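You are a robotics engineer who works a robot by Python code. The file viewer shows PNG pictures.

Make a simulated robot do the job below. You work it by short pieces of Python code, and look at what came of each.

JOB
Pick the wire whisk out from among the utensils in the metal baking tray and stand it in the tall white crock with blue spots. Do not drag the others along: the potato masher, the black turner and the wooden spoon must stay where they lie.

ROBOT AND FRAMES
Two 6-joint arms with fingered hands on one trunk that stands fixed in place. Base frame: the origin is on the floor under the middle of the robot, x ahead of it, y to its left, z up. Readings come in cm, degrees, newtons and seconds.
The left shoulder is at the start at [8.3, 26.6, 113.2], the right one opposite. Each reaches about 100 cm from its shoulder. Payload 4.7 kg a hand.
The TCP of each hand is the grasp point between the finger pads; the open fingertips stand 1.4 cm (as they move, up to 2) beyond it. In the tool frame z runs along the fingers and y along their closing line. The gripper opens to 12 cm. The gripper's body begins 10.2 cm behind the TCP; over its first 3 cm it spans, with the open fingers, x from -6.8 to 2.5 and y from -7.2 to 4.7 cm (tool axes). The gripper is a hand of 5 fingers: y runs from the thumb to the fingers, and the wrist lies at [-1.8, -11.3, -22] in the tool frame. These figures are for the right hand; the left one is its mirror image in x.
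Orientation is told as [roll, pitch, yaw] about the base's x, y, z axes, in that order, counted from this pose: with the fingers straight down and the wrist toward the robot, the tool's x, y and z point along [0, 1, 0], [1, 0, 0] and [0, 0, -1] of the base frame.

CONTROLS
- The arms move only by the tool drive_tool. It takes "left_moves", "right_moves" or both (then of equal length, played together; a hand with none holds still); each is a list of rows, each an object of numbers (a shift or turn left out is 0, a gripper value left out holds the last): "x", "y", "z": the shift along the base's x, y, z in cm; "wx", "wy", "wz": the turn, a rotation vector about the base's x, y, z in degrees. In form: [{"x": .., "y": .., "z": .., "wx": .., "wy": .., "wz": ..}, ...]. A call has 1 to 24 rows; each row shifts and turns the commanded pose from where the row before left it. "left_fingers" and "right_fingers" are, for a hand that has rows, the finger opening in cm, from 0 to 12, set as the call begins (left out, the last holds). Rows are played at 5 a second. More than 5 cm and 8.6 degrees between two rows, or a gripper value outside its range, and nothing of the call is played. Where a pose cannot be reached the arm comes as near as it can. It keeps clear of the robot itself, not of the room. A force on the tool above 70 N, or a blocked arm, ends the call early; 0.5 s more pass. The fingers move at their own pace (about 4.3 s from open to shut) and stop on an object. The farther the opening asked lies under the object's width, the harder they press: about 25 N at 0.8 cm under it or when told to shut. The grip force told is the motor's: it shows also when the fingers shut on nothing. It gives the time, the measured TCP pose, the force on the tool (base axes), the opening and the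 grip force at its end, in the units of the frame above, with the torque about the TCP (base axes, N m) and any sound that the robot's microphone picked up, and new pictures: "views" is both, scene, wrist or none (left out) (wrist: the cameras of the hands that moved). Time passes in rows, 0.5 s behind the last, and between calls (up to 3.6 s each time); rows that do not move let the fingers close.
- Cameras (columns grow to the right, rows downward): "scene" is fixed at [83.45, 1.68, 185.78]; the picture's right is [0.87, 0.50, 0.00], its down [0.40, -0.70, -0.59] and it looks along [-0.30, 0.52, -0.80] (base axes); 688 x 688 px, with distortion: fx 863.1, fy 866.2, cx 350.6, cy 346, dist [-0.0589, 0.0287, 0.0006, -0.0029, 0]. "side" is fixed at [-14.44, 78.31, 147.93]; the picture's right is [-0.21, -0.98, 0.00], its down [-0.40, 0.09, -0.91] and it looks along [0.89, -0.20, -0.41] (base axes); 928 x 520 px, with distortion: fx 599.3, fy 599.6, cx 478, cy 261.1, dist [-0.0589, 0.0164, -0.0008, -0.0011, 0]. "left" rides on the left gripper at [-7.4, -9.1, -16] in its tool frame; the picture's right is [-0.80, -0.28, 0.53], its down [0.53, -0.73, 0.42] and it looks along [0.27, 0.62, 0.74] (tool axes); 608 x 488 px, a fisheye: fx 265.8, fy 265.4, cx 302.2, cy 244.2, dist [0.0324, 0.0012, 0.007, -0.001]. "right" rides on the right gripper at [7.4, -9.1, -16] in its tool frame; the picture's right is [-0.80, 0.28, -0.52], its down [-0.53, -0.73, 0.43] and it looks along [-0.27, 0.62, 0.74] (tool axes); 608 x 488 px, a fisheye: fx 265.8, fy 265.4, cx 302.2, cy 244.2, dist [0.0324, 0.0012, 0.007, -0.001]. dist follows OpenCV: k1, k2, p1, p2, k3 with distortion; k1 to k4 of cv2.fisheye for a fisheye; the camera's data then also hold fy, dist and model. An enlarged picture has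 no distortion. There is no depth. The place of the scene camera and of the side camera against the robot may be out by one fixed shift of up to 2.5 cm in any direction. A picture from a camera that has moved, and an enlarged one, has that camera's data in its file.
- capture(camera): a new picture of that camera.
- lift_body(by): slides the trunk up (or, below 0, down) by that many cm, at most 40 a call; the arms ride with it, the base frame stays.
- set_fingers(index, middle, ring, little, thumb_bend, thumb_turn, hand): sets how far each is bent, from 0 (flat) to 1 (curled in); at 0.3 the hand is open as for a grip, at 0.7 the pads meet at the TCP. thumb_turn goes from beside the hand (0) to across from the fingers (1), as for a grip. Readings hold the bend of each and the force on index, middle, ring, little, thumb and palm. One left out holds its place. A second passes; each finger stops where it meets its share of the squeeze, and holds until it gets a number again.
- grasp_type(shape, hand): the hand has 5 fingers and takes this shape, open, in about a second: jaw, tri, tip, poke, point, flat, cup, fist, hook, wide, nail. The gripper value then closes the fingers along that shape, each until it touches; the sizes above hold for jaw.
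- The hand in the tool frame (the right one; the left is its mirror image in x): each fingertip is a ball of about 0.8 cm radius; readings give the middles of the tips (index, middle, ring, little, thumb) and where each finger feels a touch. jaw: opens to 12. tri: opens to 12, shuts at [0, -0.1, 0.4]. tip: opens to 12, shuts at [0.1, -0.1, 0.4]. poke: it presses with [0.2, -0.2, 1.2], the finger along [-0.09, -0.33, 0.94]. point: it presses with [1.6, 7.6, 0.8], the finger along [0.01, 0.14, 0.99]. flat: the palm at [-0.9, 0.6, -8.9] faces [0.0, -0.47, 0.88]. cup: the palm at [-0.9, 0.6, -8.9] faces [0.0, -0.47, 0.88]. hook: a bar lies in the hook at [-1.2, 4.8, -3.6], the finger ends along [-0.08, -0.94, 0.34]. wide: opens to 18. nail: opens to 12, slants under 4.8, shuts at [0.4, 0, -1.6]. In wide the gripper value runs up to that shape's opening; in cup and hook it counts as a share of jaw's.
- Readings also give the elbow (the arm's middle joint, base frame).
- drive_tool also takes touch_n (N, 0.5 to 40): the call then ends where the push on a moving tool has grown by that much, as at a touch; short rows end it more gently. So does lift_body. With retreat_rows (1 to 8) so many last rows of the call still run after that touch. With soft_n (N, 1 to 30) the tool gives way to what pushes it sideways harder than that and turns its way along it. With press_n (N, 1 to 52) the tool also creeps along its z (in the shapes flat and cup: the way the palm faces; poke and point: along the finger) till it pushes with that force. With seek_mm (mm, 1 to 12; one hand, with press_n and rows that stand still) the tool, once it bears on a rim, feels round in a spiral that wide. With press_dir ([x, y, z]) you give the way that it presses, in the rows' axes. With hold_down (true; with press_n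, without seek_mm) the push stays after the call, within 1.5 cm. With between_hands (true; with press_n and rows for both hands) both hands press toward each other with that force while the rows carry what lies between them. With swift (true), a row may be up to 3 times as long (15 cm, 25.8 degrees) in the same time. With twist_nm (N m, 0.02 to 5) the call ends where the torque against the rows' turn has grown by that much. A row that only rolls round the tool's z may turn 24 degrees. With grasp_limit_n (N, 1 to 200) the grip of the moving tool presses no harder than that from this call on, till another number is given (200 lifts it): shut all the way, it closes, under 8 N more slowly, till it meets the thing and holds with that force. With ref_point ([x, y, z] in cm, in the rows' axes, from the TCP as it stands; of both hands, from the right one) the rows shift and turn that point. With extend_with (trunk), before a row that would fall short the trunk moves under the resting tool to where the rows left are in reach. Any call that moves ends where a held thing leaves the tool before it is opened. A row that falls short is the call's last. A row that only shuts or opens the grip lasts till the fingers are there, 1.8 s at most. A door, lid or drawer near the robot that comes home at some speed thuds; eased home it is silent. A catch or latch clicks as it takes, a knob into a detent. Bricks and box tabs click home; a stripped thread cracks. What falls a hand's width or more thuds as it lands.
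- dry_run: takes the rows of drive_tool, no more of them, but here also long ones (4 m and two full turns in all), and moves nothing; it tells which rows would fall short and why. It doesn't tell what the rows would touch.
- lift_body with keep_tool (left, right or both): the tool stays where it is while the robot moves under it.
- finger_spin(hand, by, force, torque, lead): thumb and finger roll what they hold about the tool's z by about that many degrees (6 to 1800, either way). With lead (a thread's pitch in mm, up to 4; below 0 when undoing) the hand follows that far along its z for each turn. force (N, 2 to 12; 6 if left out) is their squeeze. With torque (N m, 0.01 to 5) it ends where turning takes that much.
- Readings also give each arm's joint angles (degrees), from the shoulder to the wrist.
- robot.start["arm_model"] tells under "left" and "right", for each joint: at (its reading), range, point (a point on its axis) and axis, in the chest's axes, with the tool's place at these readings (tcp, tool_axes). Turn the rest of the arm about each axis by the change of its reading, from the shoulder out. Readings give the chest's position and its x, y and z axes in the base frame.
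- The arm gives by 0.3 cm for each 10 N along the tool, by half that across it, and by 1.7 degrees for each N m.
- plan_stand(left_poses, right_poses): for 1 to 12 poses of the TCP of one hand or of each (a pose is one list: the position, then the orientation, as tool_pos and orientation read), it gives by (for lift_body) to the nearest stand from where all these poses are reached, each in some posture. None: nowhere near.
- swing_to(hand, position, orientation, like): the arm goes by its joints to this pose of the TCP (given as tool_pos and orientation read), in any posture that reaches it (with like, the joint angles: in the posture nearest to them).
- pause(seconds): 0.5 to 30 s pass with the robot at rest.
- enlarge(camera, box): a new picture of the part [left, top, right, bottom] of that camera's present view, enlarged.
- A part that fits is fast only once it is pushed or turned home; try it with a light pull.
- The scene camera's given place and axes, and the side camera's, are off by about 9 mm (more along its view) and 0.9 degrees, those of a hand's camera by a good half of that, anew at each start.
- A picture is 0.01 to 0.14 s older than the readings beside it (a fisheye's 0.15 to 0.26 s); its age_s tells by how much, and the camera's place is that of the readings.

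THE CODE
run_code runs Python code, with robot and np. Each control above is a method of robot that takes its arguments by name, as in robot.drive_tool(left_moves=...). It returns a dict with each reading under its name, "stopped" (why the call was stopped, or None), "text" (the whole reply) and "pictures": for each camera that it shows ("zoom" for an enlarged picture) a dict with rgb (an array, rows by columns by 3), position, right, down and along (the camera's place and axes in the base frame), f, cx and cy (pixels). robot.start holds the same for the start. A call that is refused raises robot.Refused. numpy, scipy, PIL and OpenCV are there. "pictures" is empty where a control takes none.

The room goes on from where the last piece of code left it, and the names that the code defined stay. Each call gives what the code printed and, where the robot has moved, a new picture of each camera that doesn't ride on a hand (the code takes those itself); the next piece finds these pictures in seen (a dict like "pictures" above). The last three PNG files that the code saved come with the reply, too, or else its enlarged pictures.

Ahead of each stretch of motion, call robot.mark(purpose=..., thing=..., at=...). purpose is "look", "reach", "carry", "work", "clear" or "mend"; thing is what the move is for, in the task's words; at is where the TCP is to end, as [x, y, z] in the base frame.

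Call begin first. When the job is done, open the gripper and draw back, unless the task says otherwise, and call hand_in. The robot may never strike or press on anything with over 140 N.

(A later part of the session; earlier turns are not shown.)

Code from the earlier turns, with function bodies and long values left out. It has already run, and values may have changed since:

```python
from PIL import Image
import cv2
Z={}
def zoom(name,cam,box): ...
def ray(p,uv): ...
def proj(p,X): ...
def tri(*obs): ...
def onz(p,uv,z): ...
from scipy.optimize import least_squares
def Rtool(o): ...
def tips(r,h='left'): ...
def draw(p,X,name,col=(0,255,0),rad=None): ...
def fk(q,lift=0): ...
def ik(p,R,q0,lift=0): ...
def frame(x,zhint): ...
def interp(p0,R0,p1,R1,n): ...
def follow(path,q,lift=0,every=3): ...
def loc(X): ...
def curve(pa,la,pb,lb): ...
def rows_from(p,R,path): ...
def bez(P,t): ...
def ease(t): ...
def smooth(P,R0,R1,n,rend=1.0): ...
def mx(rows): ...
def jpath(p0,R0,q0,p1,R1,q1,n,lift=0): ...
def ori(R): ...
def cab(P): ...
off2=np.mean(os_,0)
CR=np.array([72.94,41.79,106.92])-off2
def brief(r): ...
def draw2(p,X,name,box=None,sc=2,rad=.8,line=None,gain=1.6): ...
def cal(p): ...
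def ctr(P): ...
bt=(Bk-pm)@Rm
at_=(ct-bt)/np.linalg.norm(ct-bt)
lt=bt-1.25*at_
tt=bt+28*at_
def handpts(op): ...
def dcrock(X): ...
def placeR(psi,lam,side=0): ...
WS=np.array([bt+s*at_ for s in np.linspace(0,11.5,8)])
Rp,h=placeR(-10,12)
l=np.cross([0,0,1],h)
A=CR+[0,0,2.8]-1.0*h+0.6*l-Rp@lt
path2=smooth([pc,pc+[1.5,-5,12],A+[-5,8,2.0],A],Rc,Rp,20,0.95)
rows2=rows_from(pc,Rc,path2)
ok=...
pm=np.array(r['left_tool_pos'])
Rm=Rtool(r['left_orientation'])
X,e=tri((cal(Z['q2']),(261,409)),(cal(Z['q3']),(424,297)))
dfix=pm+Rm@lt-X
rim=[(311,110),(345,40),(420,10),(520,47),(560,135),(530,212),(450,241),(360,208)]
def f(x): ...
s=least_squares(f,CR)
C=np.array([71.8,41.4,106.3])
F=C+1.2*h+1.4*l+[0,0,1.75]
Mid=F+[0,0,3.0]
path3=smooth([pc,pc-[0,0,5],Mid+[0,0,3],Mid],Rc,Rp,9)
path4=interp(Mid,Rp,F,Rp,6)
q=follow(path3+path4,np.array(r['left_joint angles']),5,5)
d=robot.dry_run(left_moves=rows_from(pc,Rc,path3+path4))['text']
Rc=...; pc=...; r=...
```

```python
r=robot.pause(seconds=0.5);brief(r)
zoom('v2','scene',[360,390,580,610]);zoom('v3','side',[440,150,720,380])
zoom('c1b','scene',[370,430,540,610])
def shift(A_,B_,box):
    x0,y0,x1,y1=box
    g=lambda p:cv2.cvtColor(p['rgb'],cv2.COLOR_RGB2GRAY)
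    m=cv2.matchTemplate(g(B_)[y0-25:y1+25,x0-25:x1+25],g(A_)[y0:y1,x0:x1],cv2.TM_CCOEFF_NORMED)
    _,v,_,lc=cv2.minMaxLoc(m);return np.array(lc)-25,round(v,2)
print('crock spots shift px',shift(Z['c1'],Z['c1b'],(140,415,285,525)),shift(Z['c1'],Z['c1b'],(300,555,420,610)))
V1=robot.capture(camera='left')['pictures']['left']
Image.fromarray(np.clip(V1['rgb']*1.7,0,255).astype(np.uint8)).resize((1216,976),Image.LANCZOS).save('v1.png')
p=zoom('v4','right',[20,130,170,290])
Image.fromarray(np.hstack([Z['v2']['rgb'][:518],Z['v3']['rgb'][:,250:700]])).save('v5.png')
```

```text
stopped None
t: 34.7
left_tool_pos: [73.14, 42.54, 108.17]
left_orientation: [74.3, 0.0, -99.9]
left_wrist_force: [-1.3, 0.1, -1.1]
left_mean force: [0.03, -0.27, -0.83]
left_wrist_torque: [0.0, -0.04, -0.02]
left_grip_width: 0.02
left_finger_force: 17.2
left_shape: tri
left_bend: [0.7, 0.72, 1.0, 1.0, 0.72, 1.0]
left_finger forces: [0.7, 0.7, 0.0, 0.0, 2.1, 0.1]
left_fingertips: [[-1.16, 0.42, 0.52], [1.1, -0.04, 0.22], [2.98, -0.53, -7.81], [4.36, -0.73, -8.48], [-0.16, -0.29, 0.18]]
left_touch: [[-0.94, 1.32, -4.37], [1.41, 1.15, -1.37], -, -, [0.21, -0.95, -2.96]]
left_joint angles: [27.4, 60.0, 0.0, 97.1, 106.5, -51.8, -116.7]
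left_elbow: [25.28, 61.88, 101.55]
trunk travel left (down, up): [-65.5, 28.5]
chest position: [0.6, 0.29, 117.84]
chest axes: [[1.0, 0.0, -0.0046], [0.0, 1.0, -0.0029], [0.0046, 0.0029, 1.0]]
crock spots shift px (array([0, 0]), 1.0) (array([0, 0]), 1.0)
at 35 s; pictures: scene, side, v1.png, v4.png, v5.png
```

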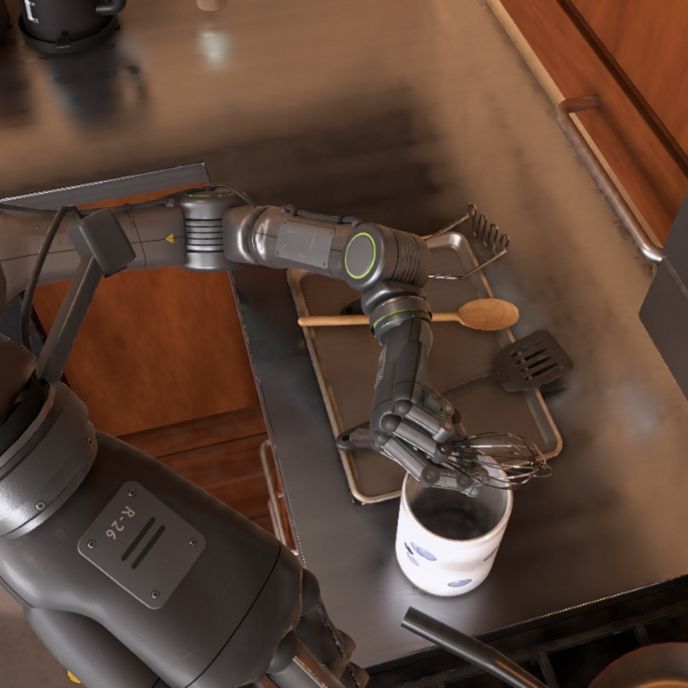

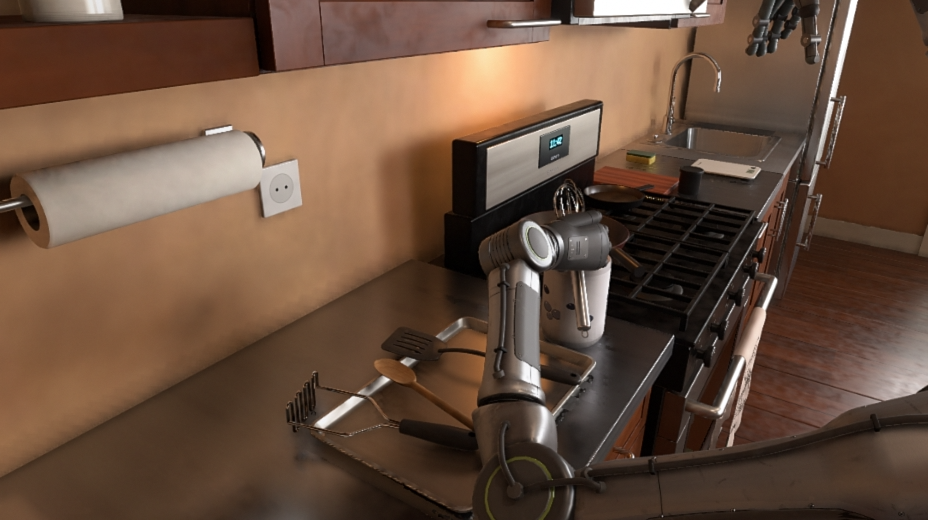

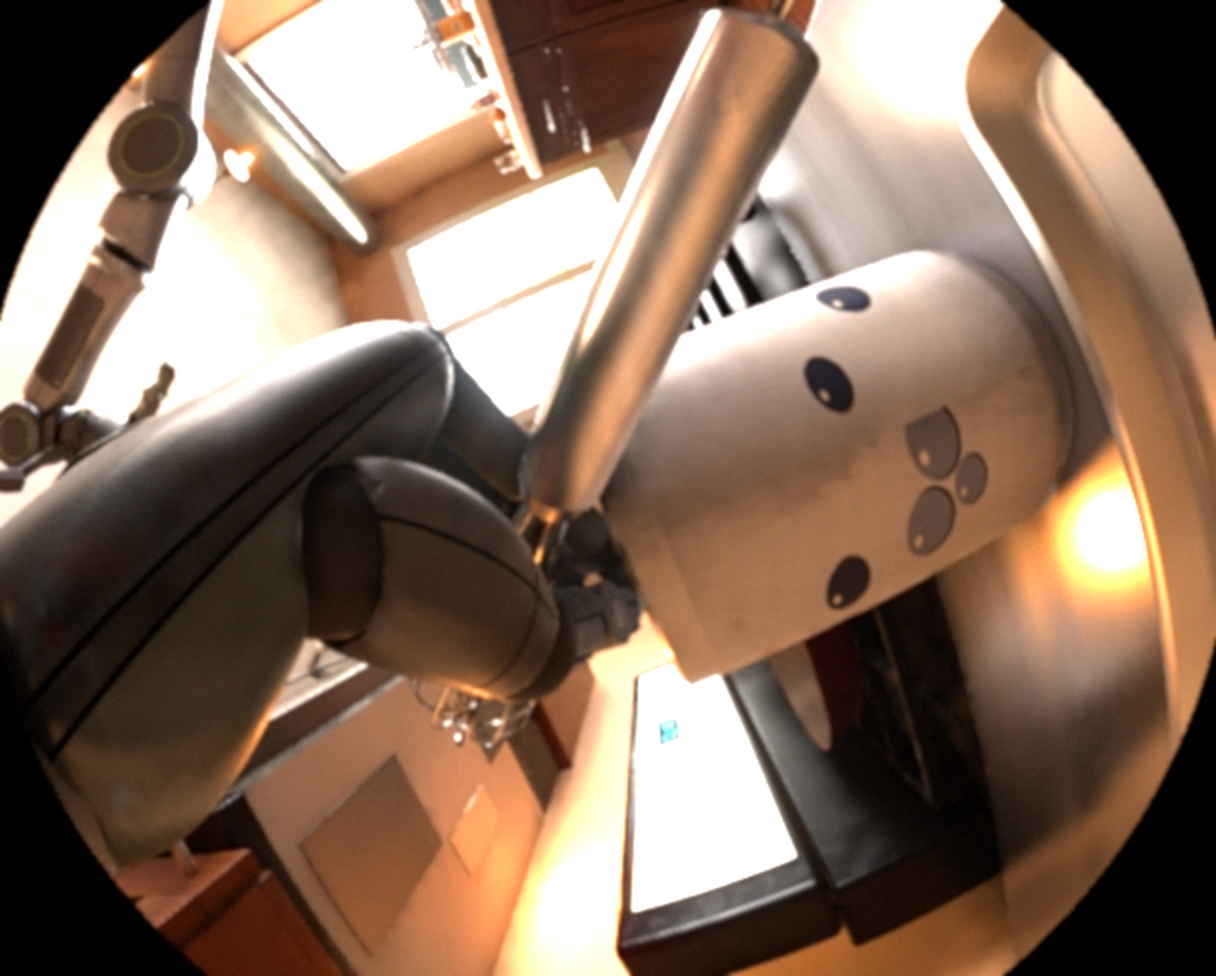

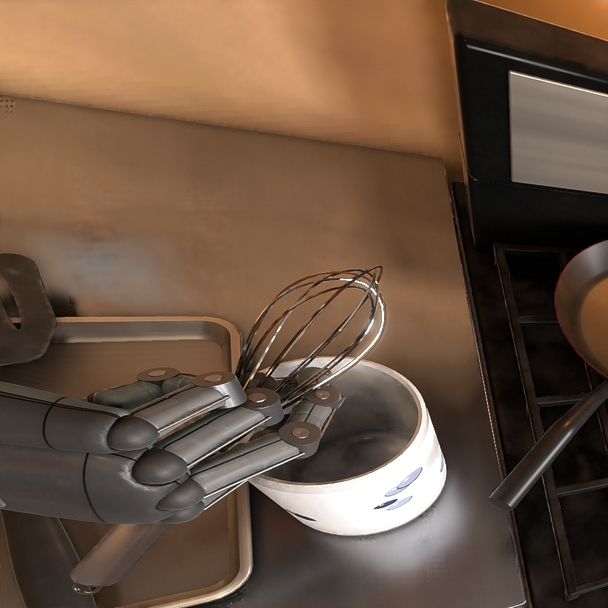

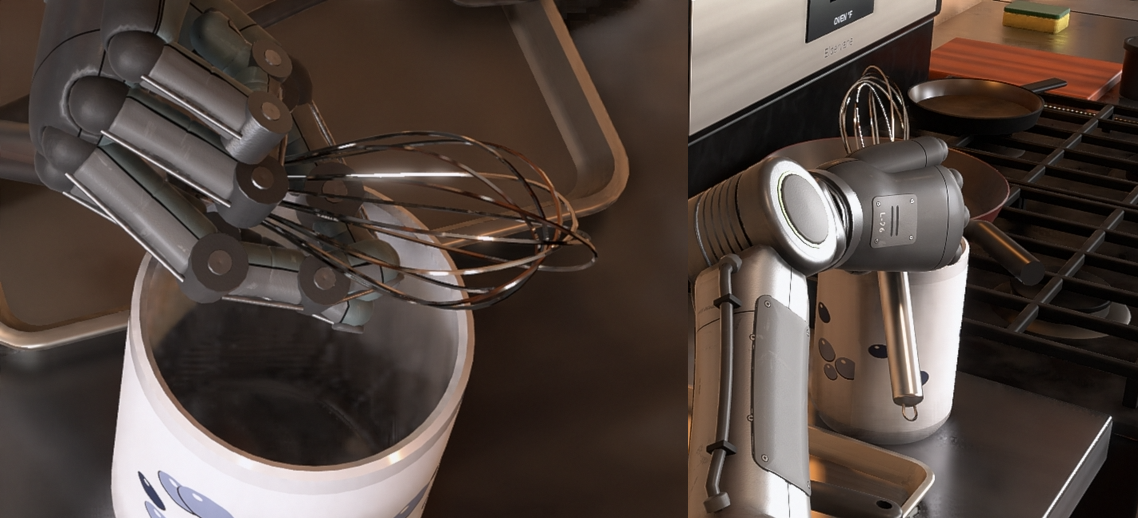

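```python
pm=np.array(r['left_tool_pos']);Rm=Rtool(r['left_orientation'])
def cal2(p):
    q=dict(p);q['position']=np.array(p['position'])-off2+[-.16,.33,-.2];return q
Tt,e=tri((cal2(Z['v2']),(597,255)),(cal2(Z['v3']),(432,67)));print('tip',Tt,e)
Bb,e=tri((cal2(Z['v3']),(470,401)),(V1,(381,22)));print('butt',Bb,e)
Bb2,e=tri((cal2(Z['v3']),(470,401)),(Z['v4'],(87,581)));print('butt',Bb2,e)
w=(Tt-Bb);print(np.linalg.norm(w));w/=np.linalg.norm(w);print(w,np.degrees(np.arccos(w[2])))
for s_ in (0,8,10,11.6,13,14,15,16,17,18,20,23):
    X=Tt-(28-s_)*w;print(s_,X,'tool',(X-pm)@Rm,'d rim',np.hypot(np.hypot(*(X-C)[:2])-5.3,X[2]-C[2]).round(2))
for tch in r['left_touch']:
    if tch is None or isinstance(tch,str): continue
    X=pm+Rm@np.array(tch);s_=28+(X-Tt)@w;print(tch,'s',s_.round(1),'radial',((X-Tt)-((X-Tt)@w)*w)@Rm)
zoom('v6','left',[220,190,340,340]);zoom('v7','scene',[400,410,510,520]);zoom('v8','right',[50,200,120,270])
for n in ('v6','v7','v8'):
    Image.fromarray((255*(Z[n]['rgb']/255.)**.6).astype(np.uint8)).save(n+'.png')
```

```text
tip [ 79.75  41.25 117.82] [array([-0.07, -0.12, -0.07]), array([0.07, 0.12, 0.07])]
butt [ 57.85  45.35 100.64] [array([-0.05,  0.07, -0.12]), array([ 0.05, -0.07,  0.12])]
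butt [ 58.69  44.87 100.21] [array([-0.04, -0.05, -0.02]), array([0.04, 0.05, 0.02])]
28.1365534434958
[ 0.78 -0.15  0.61] 52.37837458081057
0 [ 57.95  45.33 100.72] tool [-11.35  -0.14 -12.85] d rim 10.67
8 [ 64.18  44.17 105.61] tool [-4.93 -0.06 -8.07] d rim 2.89
10 [ 65.74  43.88 106.83] tool [-3.33 -0.04 -6.88] d rim 1.36
11.6 [ 66.98  43.64 107.81] tool [-2.04 -0.03 -5.92] d rim 1.51
13 [ 68.07  43.44 108.66] tool [-0.92 -0.01 -5.09] d rim 2.58
14 [ 68.85  43.29 109.27] tool [-0.12 -0.   -4.49] d rim 3.47
15 [ 69.63  43.15 109.88] tool [ 0.68  0.01 -3.89] d rim 4.38
16 [ 70.41  43.   110.49] tool [ 1.49  0.02 -3.29] d rim 5.26
17 [ 71.19  42.85 111.1 ] tool [ 2.29  0.03 -2.7 ] d rim 6.08
18 [ 71.97  42.71 111.71] tool [ 3.09  0.04 -2.1 ] d rim 6.72
20 [ 73.52  42.42 112.93] tool [ 4.69  0.06 -0.91] d rim 7.41
23 [ 75.86  41.98 114.77] tool [7.1  0.09 0.89] d rim 8.55
[-0.94, 1.32, -4.37] s 13.4 radial [-0.36  1.33  0.46]
[1.41, 1.15, -1.37] s 17.1 radial [-0.96  1.12  1.27]
[0.21, -0.95, -2.96] s 15.2 radial [-0.61 -0.96  0.83]
at 35 s; pictures: v6.png, v7.png, v8.png
```

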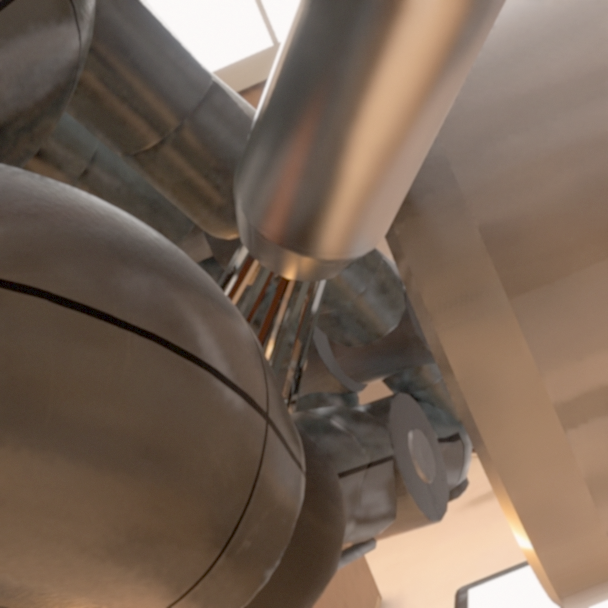

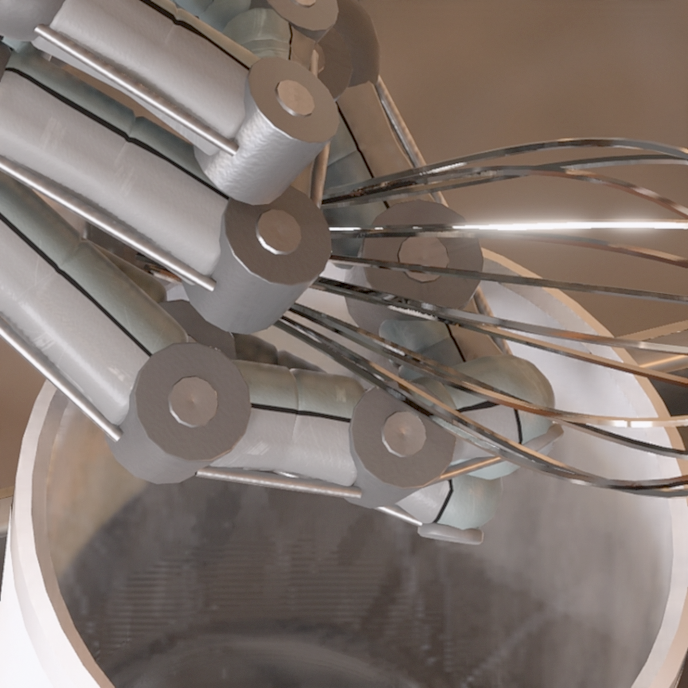

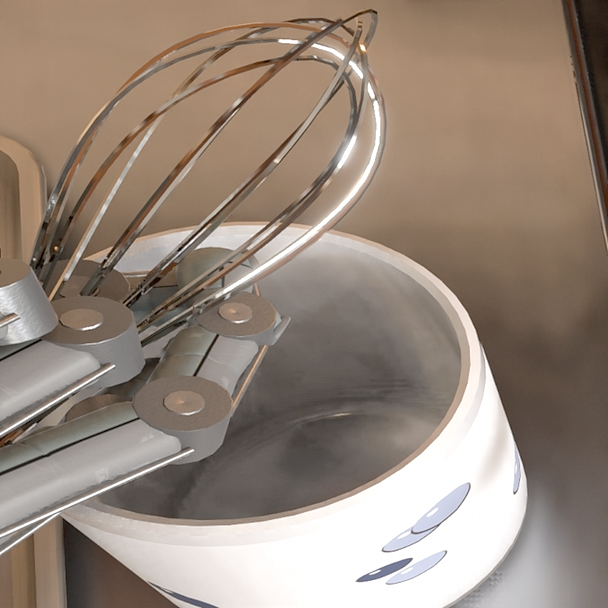

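```python
U1=pc+np.array([-0.5,0,9.0])
robot.mark(purpose='mend',thing='wire whisk',at=(pc+[0,0,17]).tolist())
path=smooth([pc,U1],Rc,Rc,12)
r=robot.drive_tool(left_moves=rows_from(pc,Rc,path));brief(r);pc=U1
def look(n):
    zoom(n+'a','scene',[370,330,600,560]);zoom(n+'b','side',[440,80,720,340])
    V=robot.capture(camera='left')['pictures']['left'];Z[n+'c']=V
    Image.fromarray((255*(V['rgb']/255.)**.7).astype(np.uint8)).resize((1216,976),Image.LANCZOS).save(n+'c.png')
look('x1')
```

```text
stopped None
t: 37.7
left_tool_pos: [72.71, 42.45, 117.08]
left_orientation: [74.3, 0.0, -99.9]
left_wrist_force: [-1.2, 0.2, -0.5]
left_wrist_torque: [0.02, -0.06, 0.0]
left_grip_width: 0.02
left_finger_force: 24.1
left_shape: tri
left_bend: [0.7, 0.73, 1.0, 1.0, 0.72, 1.0]
left_finger forces: [3.0, 2.3, 6.4, 0.0, 6.6, 0.1]
left_fingertips: [[-1.46, 0.07, 0.44], [1.17, -0.3, 0.1], [2.98, -0.53, -7.81], [4.36, -0.73, -8.48], [-0.11, -0.03, 0.18]]
left_touch: [[-1.02, 1.18, -4.9], [1.7, 1.09, -1.26], [3.16, 0.34, -4.79], -, [0.3, -0.82, -2.96]]
left_joint angles: [34.6, 65.4, 0.0, 97.7, 107.6, -54.4, -108.3]
left_elbow: [27.33, 63.53, 106.96]
left joints allow a turn about the tool's z of: [100.0, -50.0]
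trunk travel left (down, up): [-65.5, 28.5]
chest position: [0.6, 0.29, 117.84]
chest axes: [[1.0, 0.0, -0.0046], [0.0, 1.0, -0.0029], [0.0046, 0.0029, 1.0]]
at 38 s; pictures: scene, side, x1a.png, x1b.png, x1c.png
```

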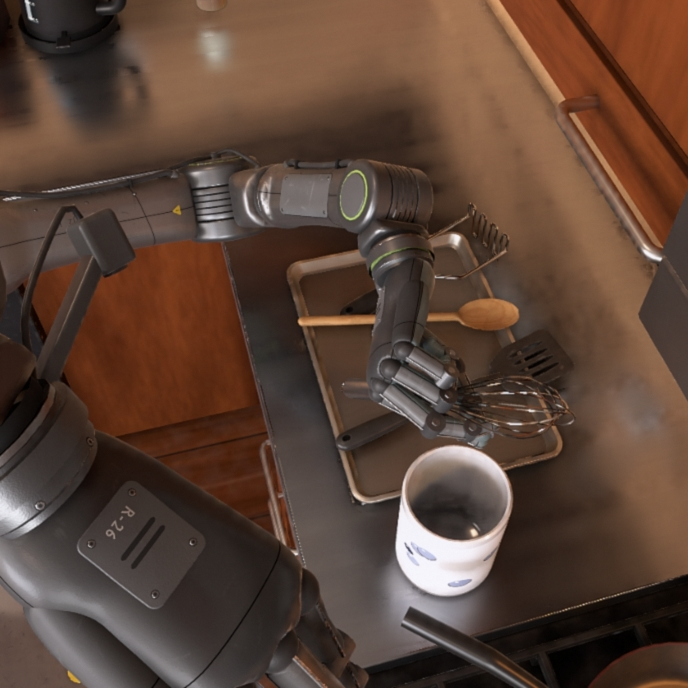

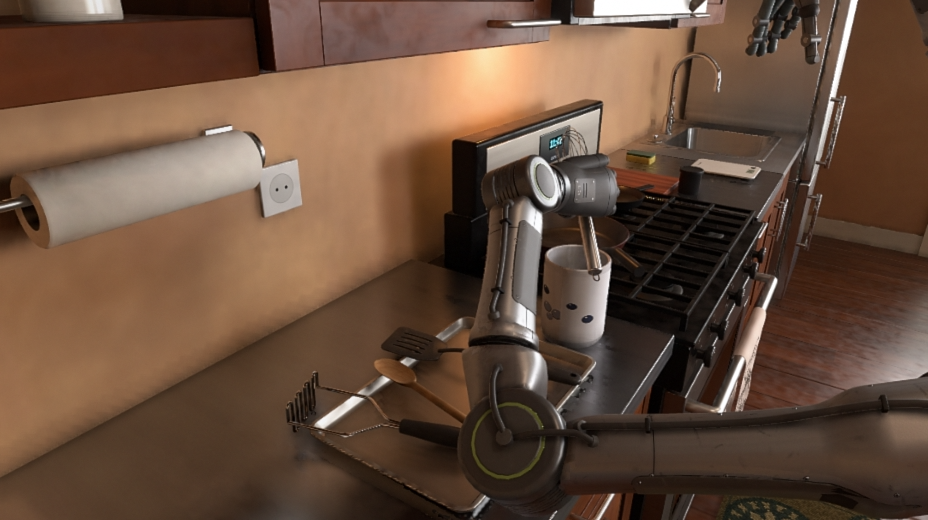

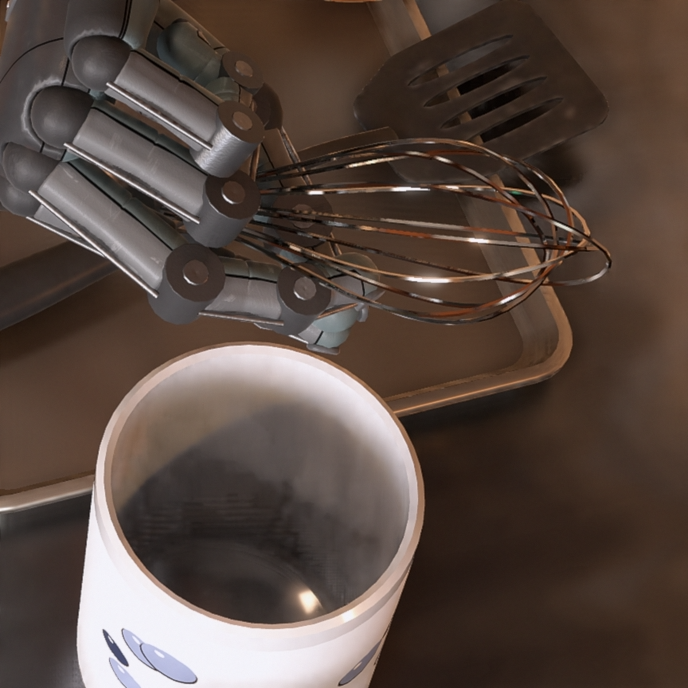

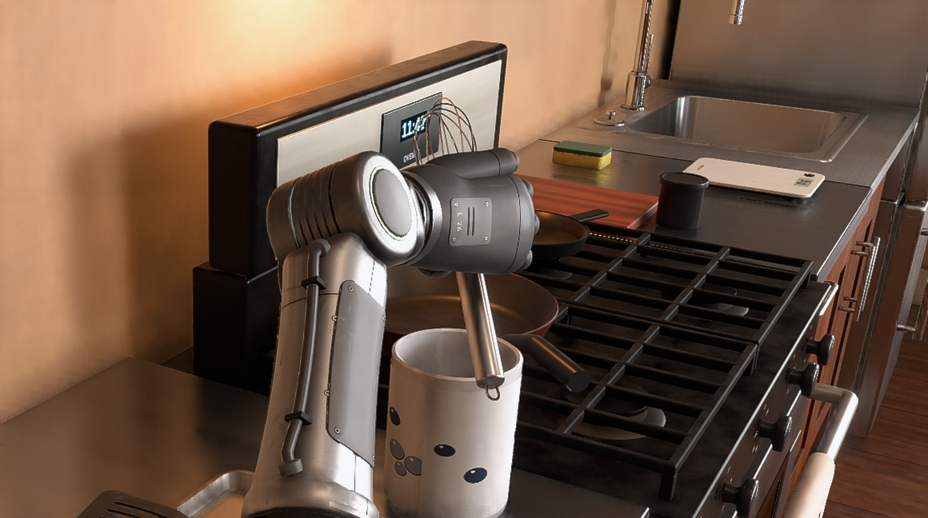

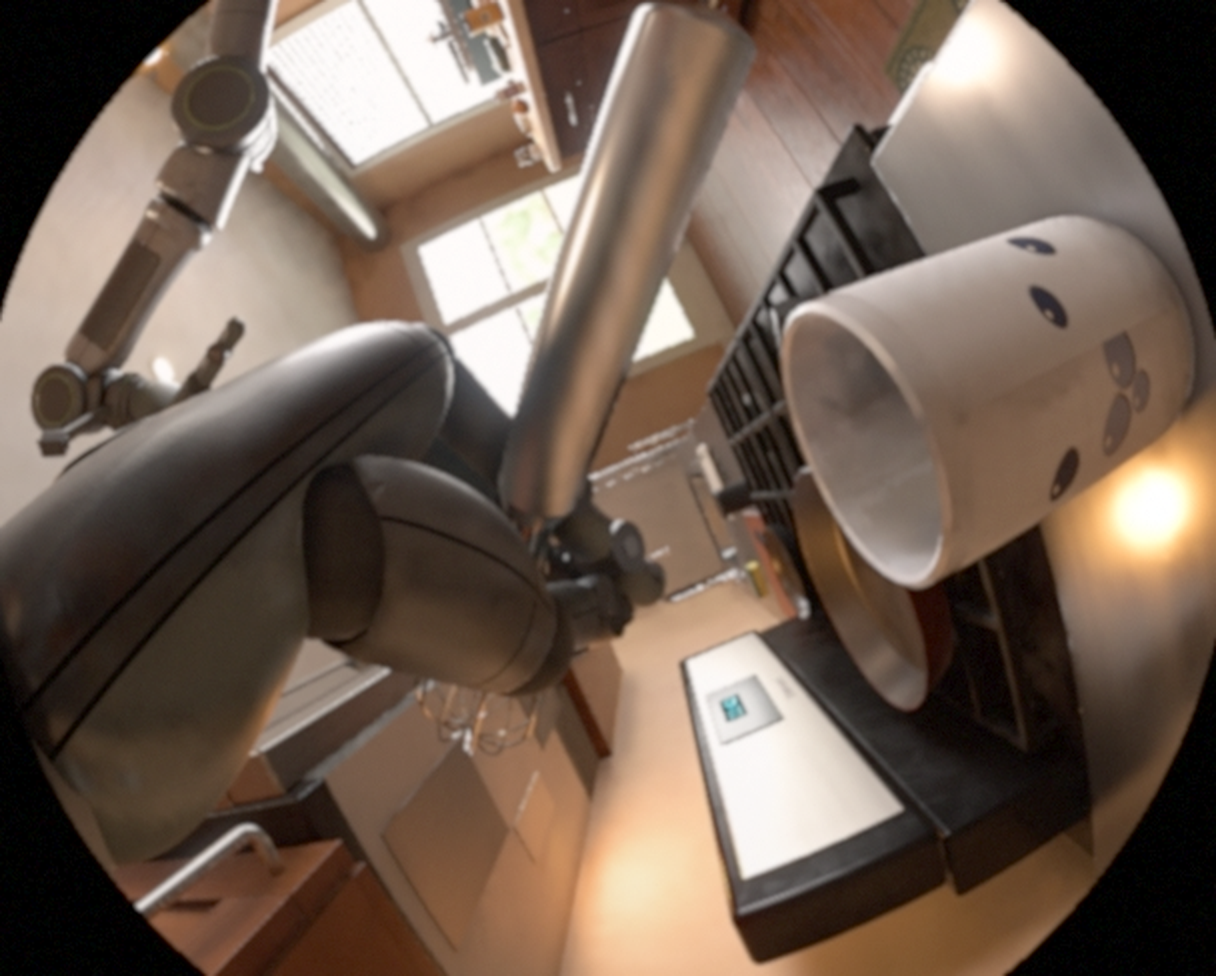

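```python
pm=np.array(r['left_tool_pos']);Rm=Rtool(r['left_orientation'])
Tt,e=tri((cal2(Z['x1a']),(610,264)),(cal2(Z['x1b']),(441,98)));print('tip',Tt,e)
zoom('x1d','scene',[320,350,400,430])
Bb,e=tri((cal2(Z['x1b']),(490,383)),(Z['x1c'],(348,17)));print('butt',Bb,e)
w=(Tt-Bb);print(np.linalg.norm(w));w/=np.linalg.norm(w);print(w,np.degrees(np.arccos(w[2])))
at_=w@Rm;tt=(Tt-pm)@Rm;bt=tt-28.1*at_;lt=bt-1.25*at_;print(at_,bt,lt,tt)
CR=C.copy()
def sph(c,rad):
    return np.array([np.array(c)+rad*np.array([np.cos(u),np.sin(u)*np.cos(v),np.sin(u)*np.sin(v)]) for u in np.linspace(0,np.pi,7) for v in np.linspace(0,2*np.pi,12,endpoint=False)])
PALM=np.array([[-2.8,y0-(-8.3-z)*.76,z] for z in np.linspace(-8.3,-16,8) for y0 in np.linspace(-3,4.7,8)])
HP=np.vstack([handpts(0),handpts(1.5),PALM])
CAM=np.vstack([sph([-7.4,-9.1,-16],2.0)]+[sph(np.array([-7.4,-9.1,-16])*(1-t)+t*np.array([-1,-7,-16.5]),1.2) for t in np.linspace(0,1,5)])
WS=np.array([bt+s*at_ for s in np.linspace(0,11.5,24)])
def clear(p,R):
    return np.array([dcrock(p+HP@R.T).min(),dcrock(p+CAM@R.T).min(),dcrock(p+WS@R.T).min()-1,dcrock((p+R@lt)[None]).min()])
for lam,fw in ((42,2.6),(38,2.5),(34,2.3)):
    Rq,h=placeR(-10,lam)
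    for sr in (7,8,9):
        p=C+fw*h+.5*l-Rq@(bt+sr*at_)
        o=[]
        for lift in (5,13,17):
            qq,e=ik(p,Rq,np.array(r['left_joint angles']),lift);P=fk(qq,lift)[2];o.append(round(ctr(P[3]),1))
        print(lam,sr,p,ori(Rq),clear(p,Rq),o,qq.round(),P[3],P[5])
```

```text
tip [ 79.88  41.28 126.74] [array([-0.07, -0.13, -0.08]), array([0.07, 0.13, 0.08])]
butt [ 57.07  44.78 110.4 ] [array([-0.05,  0.07, -0.16]), array([ 0.05, -0.07,  0.16])]
28.271604020204208
[ 0.81 -0.12  0.58] 54.70024842446233
[ 0.78 -0.02  0.63] [-10.57   0.39 -13.3 ] [-11.54   0.41 -14.09] [11.26 -0.08  4.38]
42 7 [ 83.49  40.01 110.96] [  86.99    1.22 -100.06] [2.2  3.4  0.75 2.03] [np.float64(8.6), np.float64(13.0), np.float64(15.6)] [  33.   41.    0.   74.  109.  -52. -152.] [ 32.31  52.29 105.79] [ 63.88  54.95 114.13]
42 8 [ 82.83  40.13 110.22] [  86.99    1.22 -100.06] [1.48 3.62 0.75 1.37] [np.float64(8.1), np.float64(12.7), np.float64(15.2)] [  32.   41.    0.   75.  110.  -52. -152.] [ 31.58  52.51 105.32] [ 63.23  55.06 113.39]
42 9 [ 82.17  40.25 109.48] [  86.99    1.22 -100.06] [0.9  3.81 0.53 0.7 ] [np.float64(7.7), np.float64(12.4), np.float64(15.0)] [  31.   41.    0.   75.  110.  -52. -153.] [ 30.84  52.71 104.86] [ 62.57  55.18 112.64]
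38 7 [ 83.05  40.09 111.59] [ 90.99   1.22 -99.98] [2.24 3.38 0.93 2.36] [np.float64(8.1), np.float64(12.6), np.float64(15.2)] [  32.   41.    0.   74.  113.  -51. -157.] [ 31.61  52.43 105.27] [ 63.28  55.05 113.22]
38 8 [ 82.44  40.2  110.8 ] [ 90.99   1.22 -99.98] [1.45 3.6  0.93 1.76] [np.float64(7.6), np.float64(12.3), np.float64(14.9)] [  31.   41.    0.   75.  114.  -50. -158.] [ 30.92  52.59 104.8 ] [ 62.67  55.16 112.43]
38 9 [ 81.84  40.31 110.01] [ 90.99   1.22 -99.98] [0.67 3.74 0.91 1.15] [np.float64(7.3), np.float64(12.0), np.float64(14.7)] [  30.   41.    0.   76.  115.  -50. -159.] [ 30.23  52.73 104.35] [ 62.07  55.27 111.65]
34 7 [ 82.47  40.19 112.19] [ 94.99   1.22 -99.89] [1.74 3.4  1.2  2.62] [np.float64(7.6), np.float64(12.3), np.float64(14.9)] [  31.   41.    0.   75.  118.  -49. -163.] [ 30.86  52.57 104.73] [ 62.64  55.16 112.28]
34 8 [ 81.92  40.29 111.36] [ 94.99   1.22 -99.89] [0.96 3.62 1.2  2.07] [np.float64(7.2), np.float64(12.0), np.float64(14.6)] [  30.   41.    0.   75.  119.  -49. -164.] [ 30.23  52.67 104.28] [ 62.09  55.26 111.45]
34 9 [ 81.37  40.39 110.53] [ 94.99   1.22 -99.89] [0.15 3.79 1.2  1.52] [np.float64(6.9), np.float64(11.7), np.float64(14.4)] [  28.   41.    0.   76.  119.  -49. -165.] [ 29.59  52.75 103.84] [ 61.54  55.36 110.62]
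at 38 s; pictures: x1d.png
```

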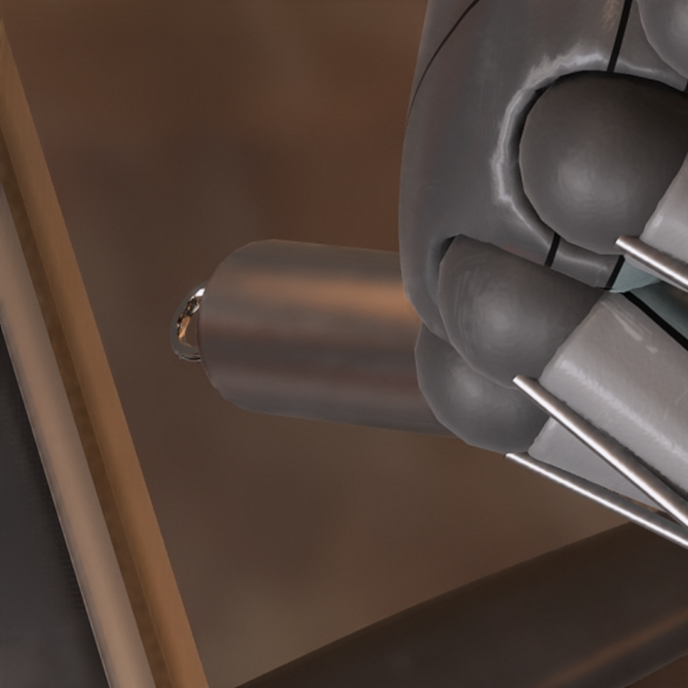

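```python
Lx,e=tri((cal2(Z['x1d']),(173,326)),(cal2(Z['x1b']),(494,400)));print('loop',Lx,e,(Lx-pm)@Rm)
lt=(Lx-pm)@Rm;at_=(tt-lt)/np.linalg.norm(tt-lt);bt=lt+1.25*at_;print(np.linalg.norm(tt-lt),at_)
WS=np.array([bt+s*at_ for s in np.linspace(0,11.5,24)])
Rq,h=placeR(-8,38);l=np.cross([0,0,1],h)
E=C+1.6*h+.4*l+[0,0,2.0]-Rq@lt
I=C+2.4*h+.4*l-Rq@(bt+7.8*at_)
print(E,I,clear(I,Rq))
robot.mark(purpose='mend',thing='wire whisk',at=I.tolist())
r=robot.lift_body(by=5);brief(r)
pc=pc+[0,0,5]
if not r['stopped'] and r['left_finger forces'][2]>1:
    path=smooth([pc,(pc+E)/2+[0,0,1],E],Rc,Rq,13)
    print(np.min([clear(p,R) for p,R in path],0),min(cab(p+R@tt) for p,R in path))
    rows=rows_from(pc,Rc,path)
    d=robot.dry_run(left_moves=rows+rows_from(E,Rq,interp(E,Rq,I,Rq,5)))['text'];print(d)
    if d.startswith('every'):
        r=robot.drive_tool(left_moves=rows);brief(r);pc,Rc=E,Rq
zoom('x2a','scene',[390,370,590,570]);zoom('x2b','side',[490,150,690,310]);p=zoom('x2c','left',[230,0,530,260])
```

```text
loop [ 56.32  44.58 109.52] [array([0.03, 0.05, 0.02]), array([-0.03, -0.05, -0.02])] [-11.75   0.71 -13.85]
29.368313372099422 [ 0.78 -0.03  0.62]
[ 87.12  39.96 120.15] [ 82.4   40.63 111.02] [1.77 3.84 1.03 1.79]
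stopped None
t: 39.1
left_tool_pos: [72.61, 42.56, 121.93]
left_orientation: [74.3, 0.0, -99.9]
left_wrist_force: [0.2, 0.1, -1.0]
left_wrist_torque: [0.01, -0.05, 0.03]
left_grip_width: 0.02
left_finger_force: 24.0
left_shape: tri
left_bend: [0.69, 0.73, 1.0, 1.0, 0.73, 1.0]
left_finger forces: [0.8, 1.2, 8.0, 0.1, 5.5, 0.0]
left_fingertips: [[-0.8, 0.51, 0.55], [1.18, -0.38, 0.06], [2.98, -0.53, -7.81], [4.36, -0.73, -8.48], [-0.01, -0.03, 0.1]]
left_touch: [[-0.88, 1.36, -4.76], [1.69, 0.95, -1.5], [3.07, 0.11, -4.86], -, [0.34, -0.74, -2.83]]
left_joint angles: [34.4, 65.5, 0.0, 97.8, 107.7, -54.2, -108.4]
left_elbow: [26.96, 63.53, 111.95]
trunk travel left (down, up): [-70.5, 23.5]
chest position: [0.52, 0.33, 122.8]
chest axes: [[1.0, 0.0, -0.0047], [0.0, 1.0, -0.003], [0.0047, 0.003, 1.0]]
[10.89  6.08  2.95  3.89] 8.863389916895683
every row is in reach
left fingertips at the last pose, as now bent (base frame): [[82.8, 39.9, 110.2], [82.5, 40.8, 112.2], [74.6, 42.0, 114.0], [74.1, 42.2, 115.4], [82.4, 40.5, 111.0]]
stopped None
t: 42.3
left_tool_pos: [87.05, 39.91, 120.2]
left_orientation: [90.3, 2.0, -97.8]
left_wrist_force: [0.8, -0.1, -0.7]
left_wrist_torque: [-0.05, -0.06, 0.02]
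left_grip_width: 0.02
left_finger_force: 24.0
left_shape: tri
left_bend: [0.7, 0.73, 1.0, 1.0, 0.72, 1.0]
left_finger forces: [0.7, 1.1, 8.2, 0.0, 6.2, 0.0]
left_fingertips: [[-0.99, 0.29, 0.4], [1.22, -0.53, -0.02], [2.98, -0.53, -7.81], [4.36, -0.73, -8.48], [-0.09, 0.16, 0.11]]
left_touch: [[-0.91, 1.36, -4.99], [1.7, 1.0, -1.4], [3.11, 0.21, -4.78], -, [0.3, -0.68, -2.88]]
left_joint angles: [45.4, 45.9, 0.0, 76.0, 101.4, -51.8, -136.6]
left_elbow: [37.5, 53.23, 106.77]
left joints allow a turn about the tool's z of: [90.0, -70.0]
trunk travel left (down, up): [-70.5, 23.5]
chest position: [0.68, 0.22, 122.77]
chest axes: [[1.0, 0.0, -0.0052], [0.0, 1.0, -0.0025], [0.0052, 0.0025, 1.0]]
at 42 s; pictures: scene, side, x2a.png, x2b.png, x2c.png
```

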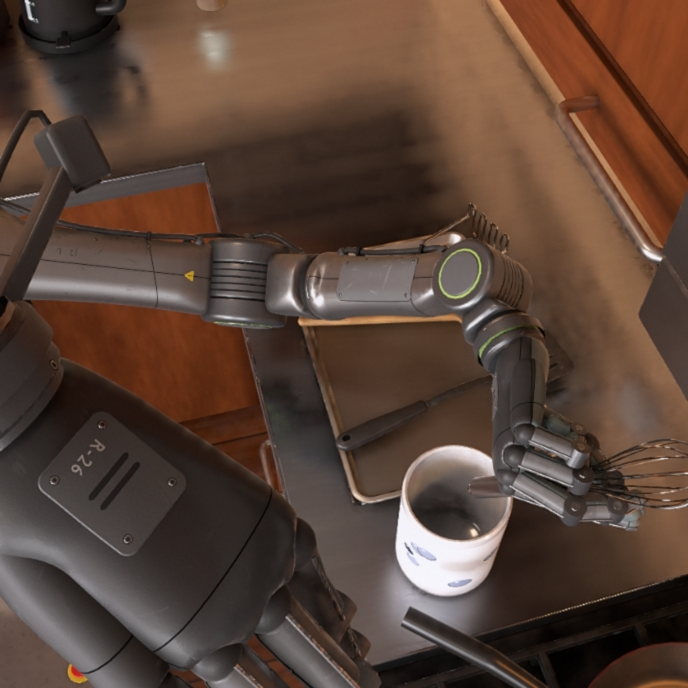

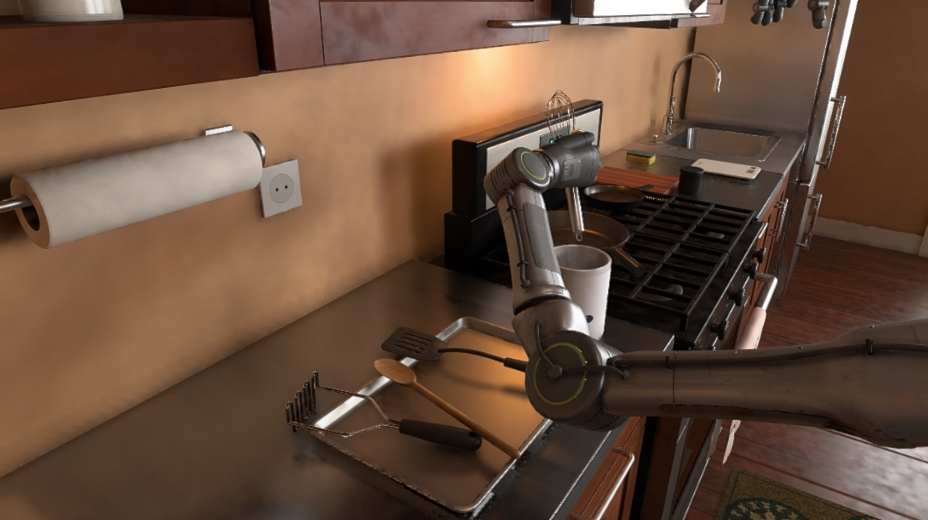

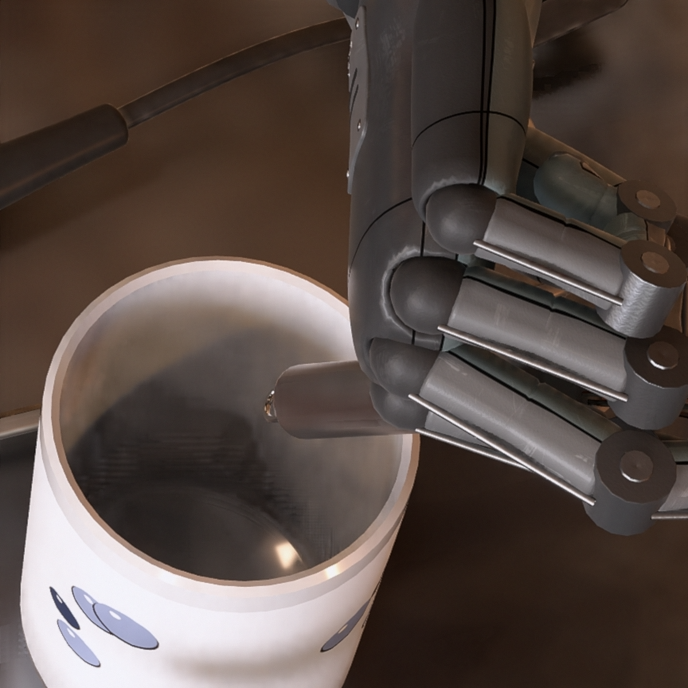

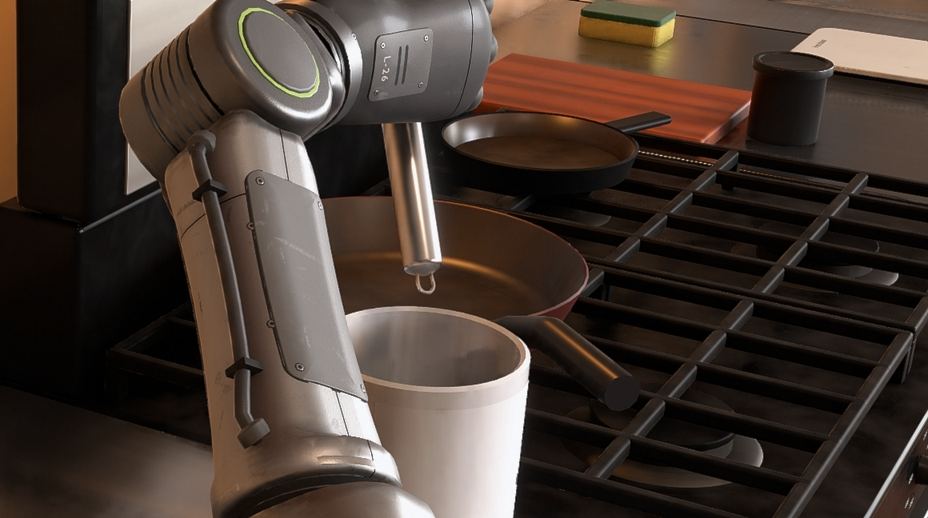

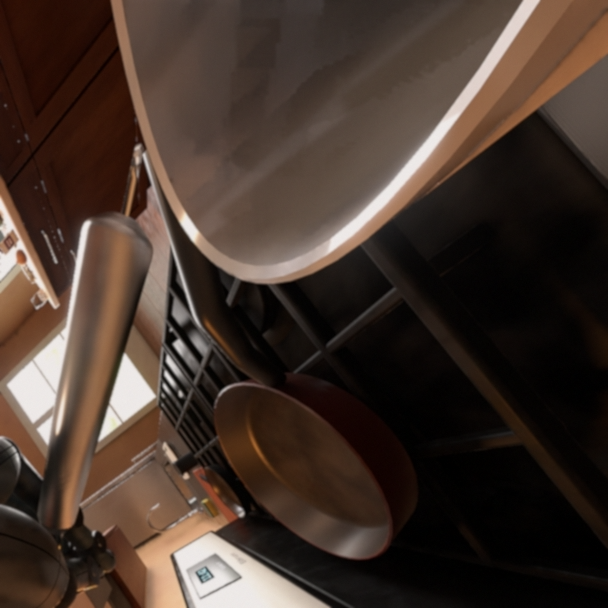

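```python
pm=np.array(r['left_tool_pos']);Rm=Rtool(r['left_orientation'])
Lx,e=tri((cal2(Z['x2a']),(264,407)),(cal2(Z['x2b']),(427,292)));print('loop rel crock',Lx-C,e,'tool',(Lx-pm)@Rm,'was',lt)
ltn=(Lx-pm)@Rm;moved=np.linalg.norm(ltn-lt)
nk=bt+16*at_;at_=(nk-ltn)/np.linalg.norm(nk-ltn);lt=ltn;bt=lt+1.25*at_;tt=bt+28.1*at_
WS=np.array([bt+s*at_ for s in np.linspace(0,11.5,24)])
I=C+2.4*h+.4*l-Rq@(bt+7.8*at_)
path=smooth([pc,I],Rc,Rc,12)
cl=np.min([clear(p,R) for p,R in path],0);print(I,cl)
q=follow(path,np.array(r['left_joint angles']),10,6);print(ctr(fk(q,10)[2][3]))
if moved<1.2 and cl.min()>.7:
    r=robot.drive_tool(left_moves=rows_from(pc,Rc,path),touch_n=3);brief(r)
    pc=I if not r['stopped'] else np.array(r['left_tool_pos'])
    zoom('x3a','scene',[380,380,688,640]);zoom('x3b','side',[460,140,720,360]);p=zoom('x3c','left',[230,0,530,340])
```

```text
loop rel crock [ 1.14 -0.6   2.63] [array([0.01, 0.02, 0.01]), array([-0.01, -0.02, -0.01])] tool [-11.15   1.43 -14.16] was [-11.75   0.71 -13.85]
[ 82.52  40.96 110.66] [1.52 3.43 0.96 1.57]
5 [ 84.8  40.5 115.4] [  39.   46.    0.   78.  105.  -50. -142.] 0.0 elb [ 35.  54. 104.] wr [ 65.  55. 117.]
11 [ 82.5  41.  110.7] [  33.   45.    0.   81.  108.  -48. -146.] 0.0 elb [ 32.  55. 101.] wr [ 62.  55. 113.]
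10.514027876599254
stopped None
t: 47.2
left_tool_pos: [82.45, 40.87, 110.66]
left_orientation: [90.3, 2.0, -97.8]
left_wrist_force: [0.2, -0.1, -0.8]
left_wrist_torque: [-0.01, -0.07, -0.01]
left_grip_width: 0.02
left_finger_force: 24.0
left_shape: tri
left_bend: [0.7, 0.73, 1.0, 1.0, 0.72, 1.0]
left_finger forces: [1.3, 1.8, 7.1, 0.0, 5.3, 0.0]
left_fingertips: [[-1.14, 0.25, 0.52], [1.22, -0.53, -0.02], [2.98, -0.53, -7.81], [4.36, -0.73, -8.48], [-0.11, -0.02, 0.1]]
left_touch: [[-0.77, 1.1, -5.11], [1.8, 1.01, -1.4], [3.16, 0.22, -4.86], -, [0.42, -0.68, -2.93]]
left_joint angles: [32.8, 45.7, 0.0, 82.8, 107.2, -47.1, -144.1]
left_elbow: [31.28, 54.83, 100.71]
left joints allow a turn about the tool's z of: [90.0, -60.0]
trunk travel left (down, up): [-70.5, 23.5]
chest position: [0.64, 0.23, 122.77]
chest axes: [[1.0, 0.0, -0.0049], [0.0, 1.0, -0.0026], [0.0049, 0.0026, 1.0]]
at 47 s; pictures: scene, side, x3a.png, x3b.png, x3c.png
```

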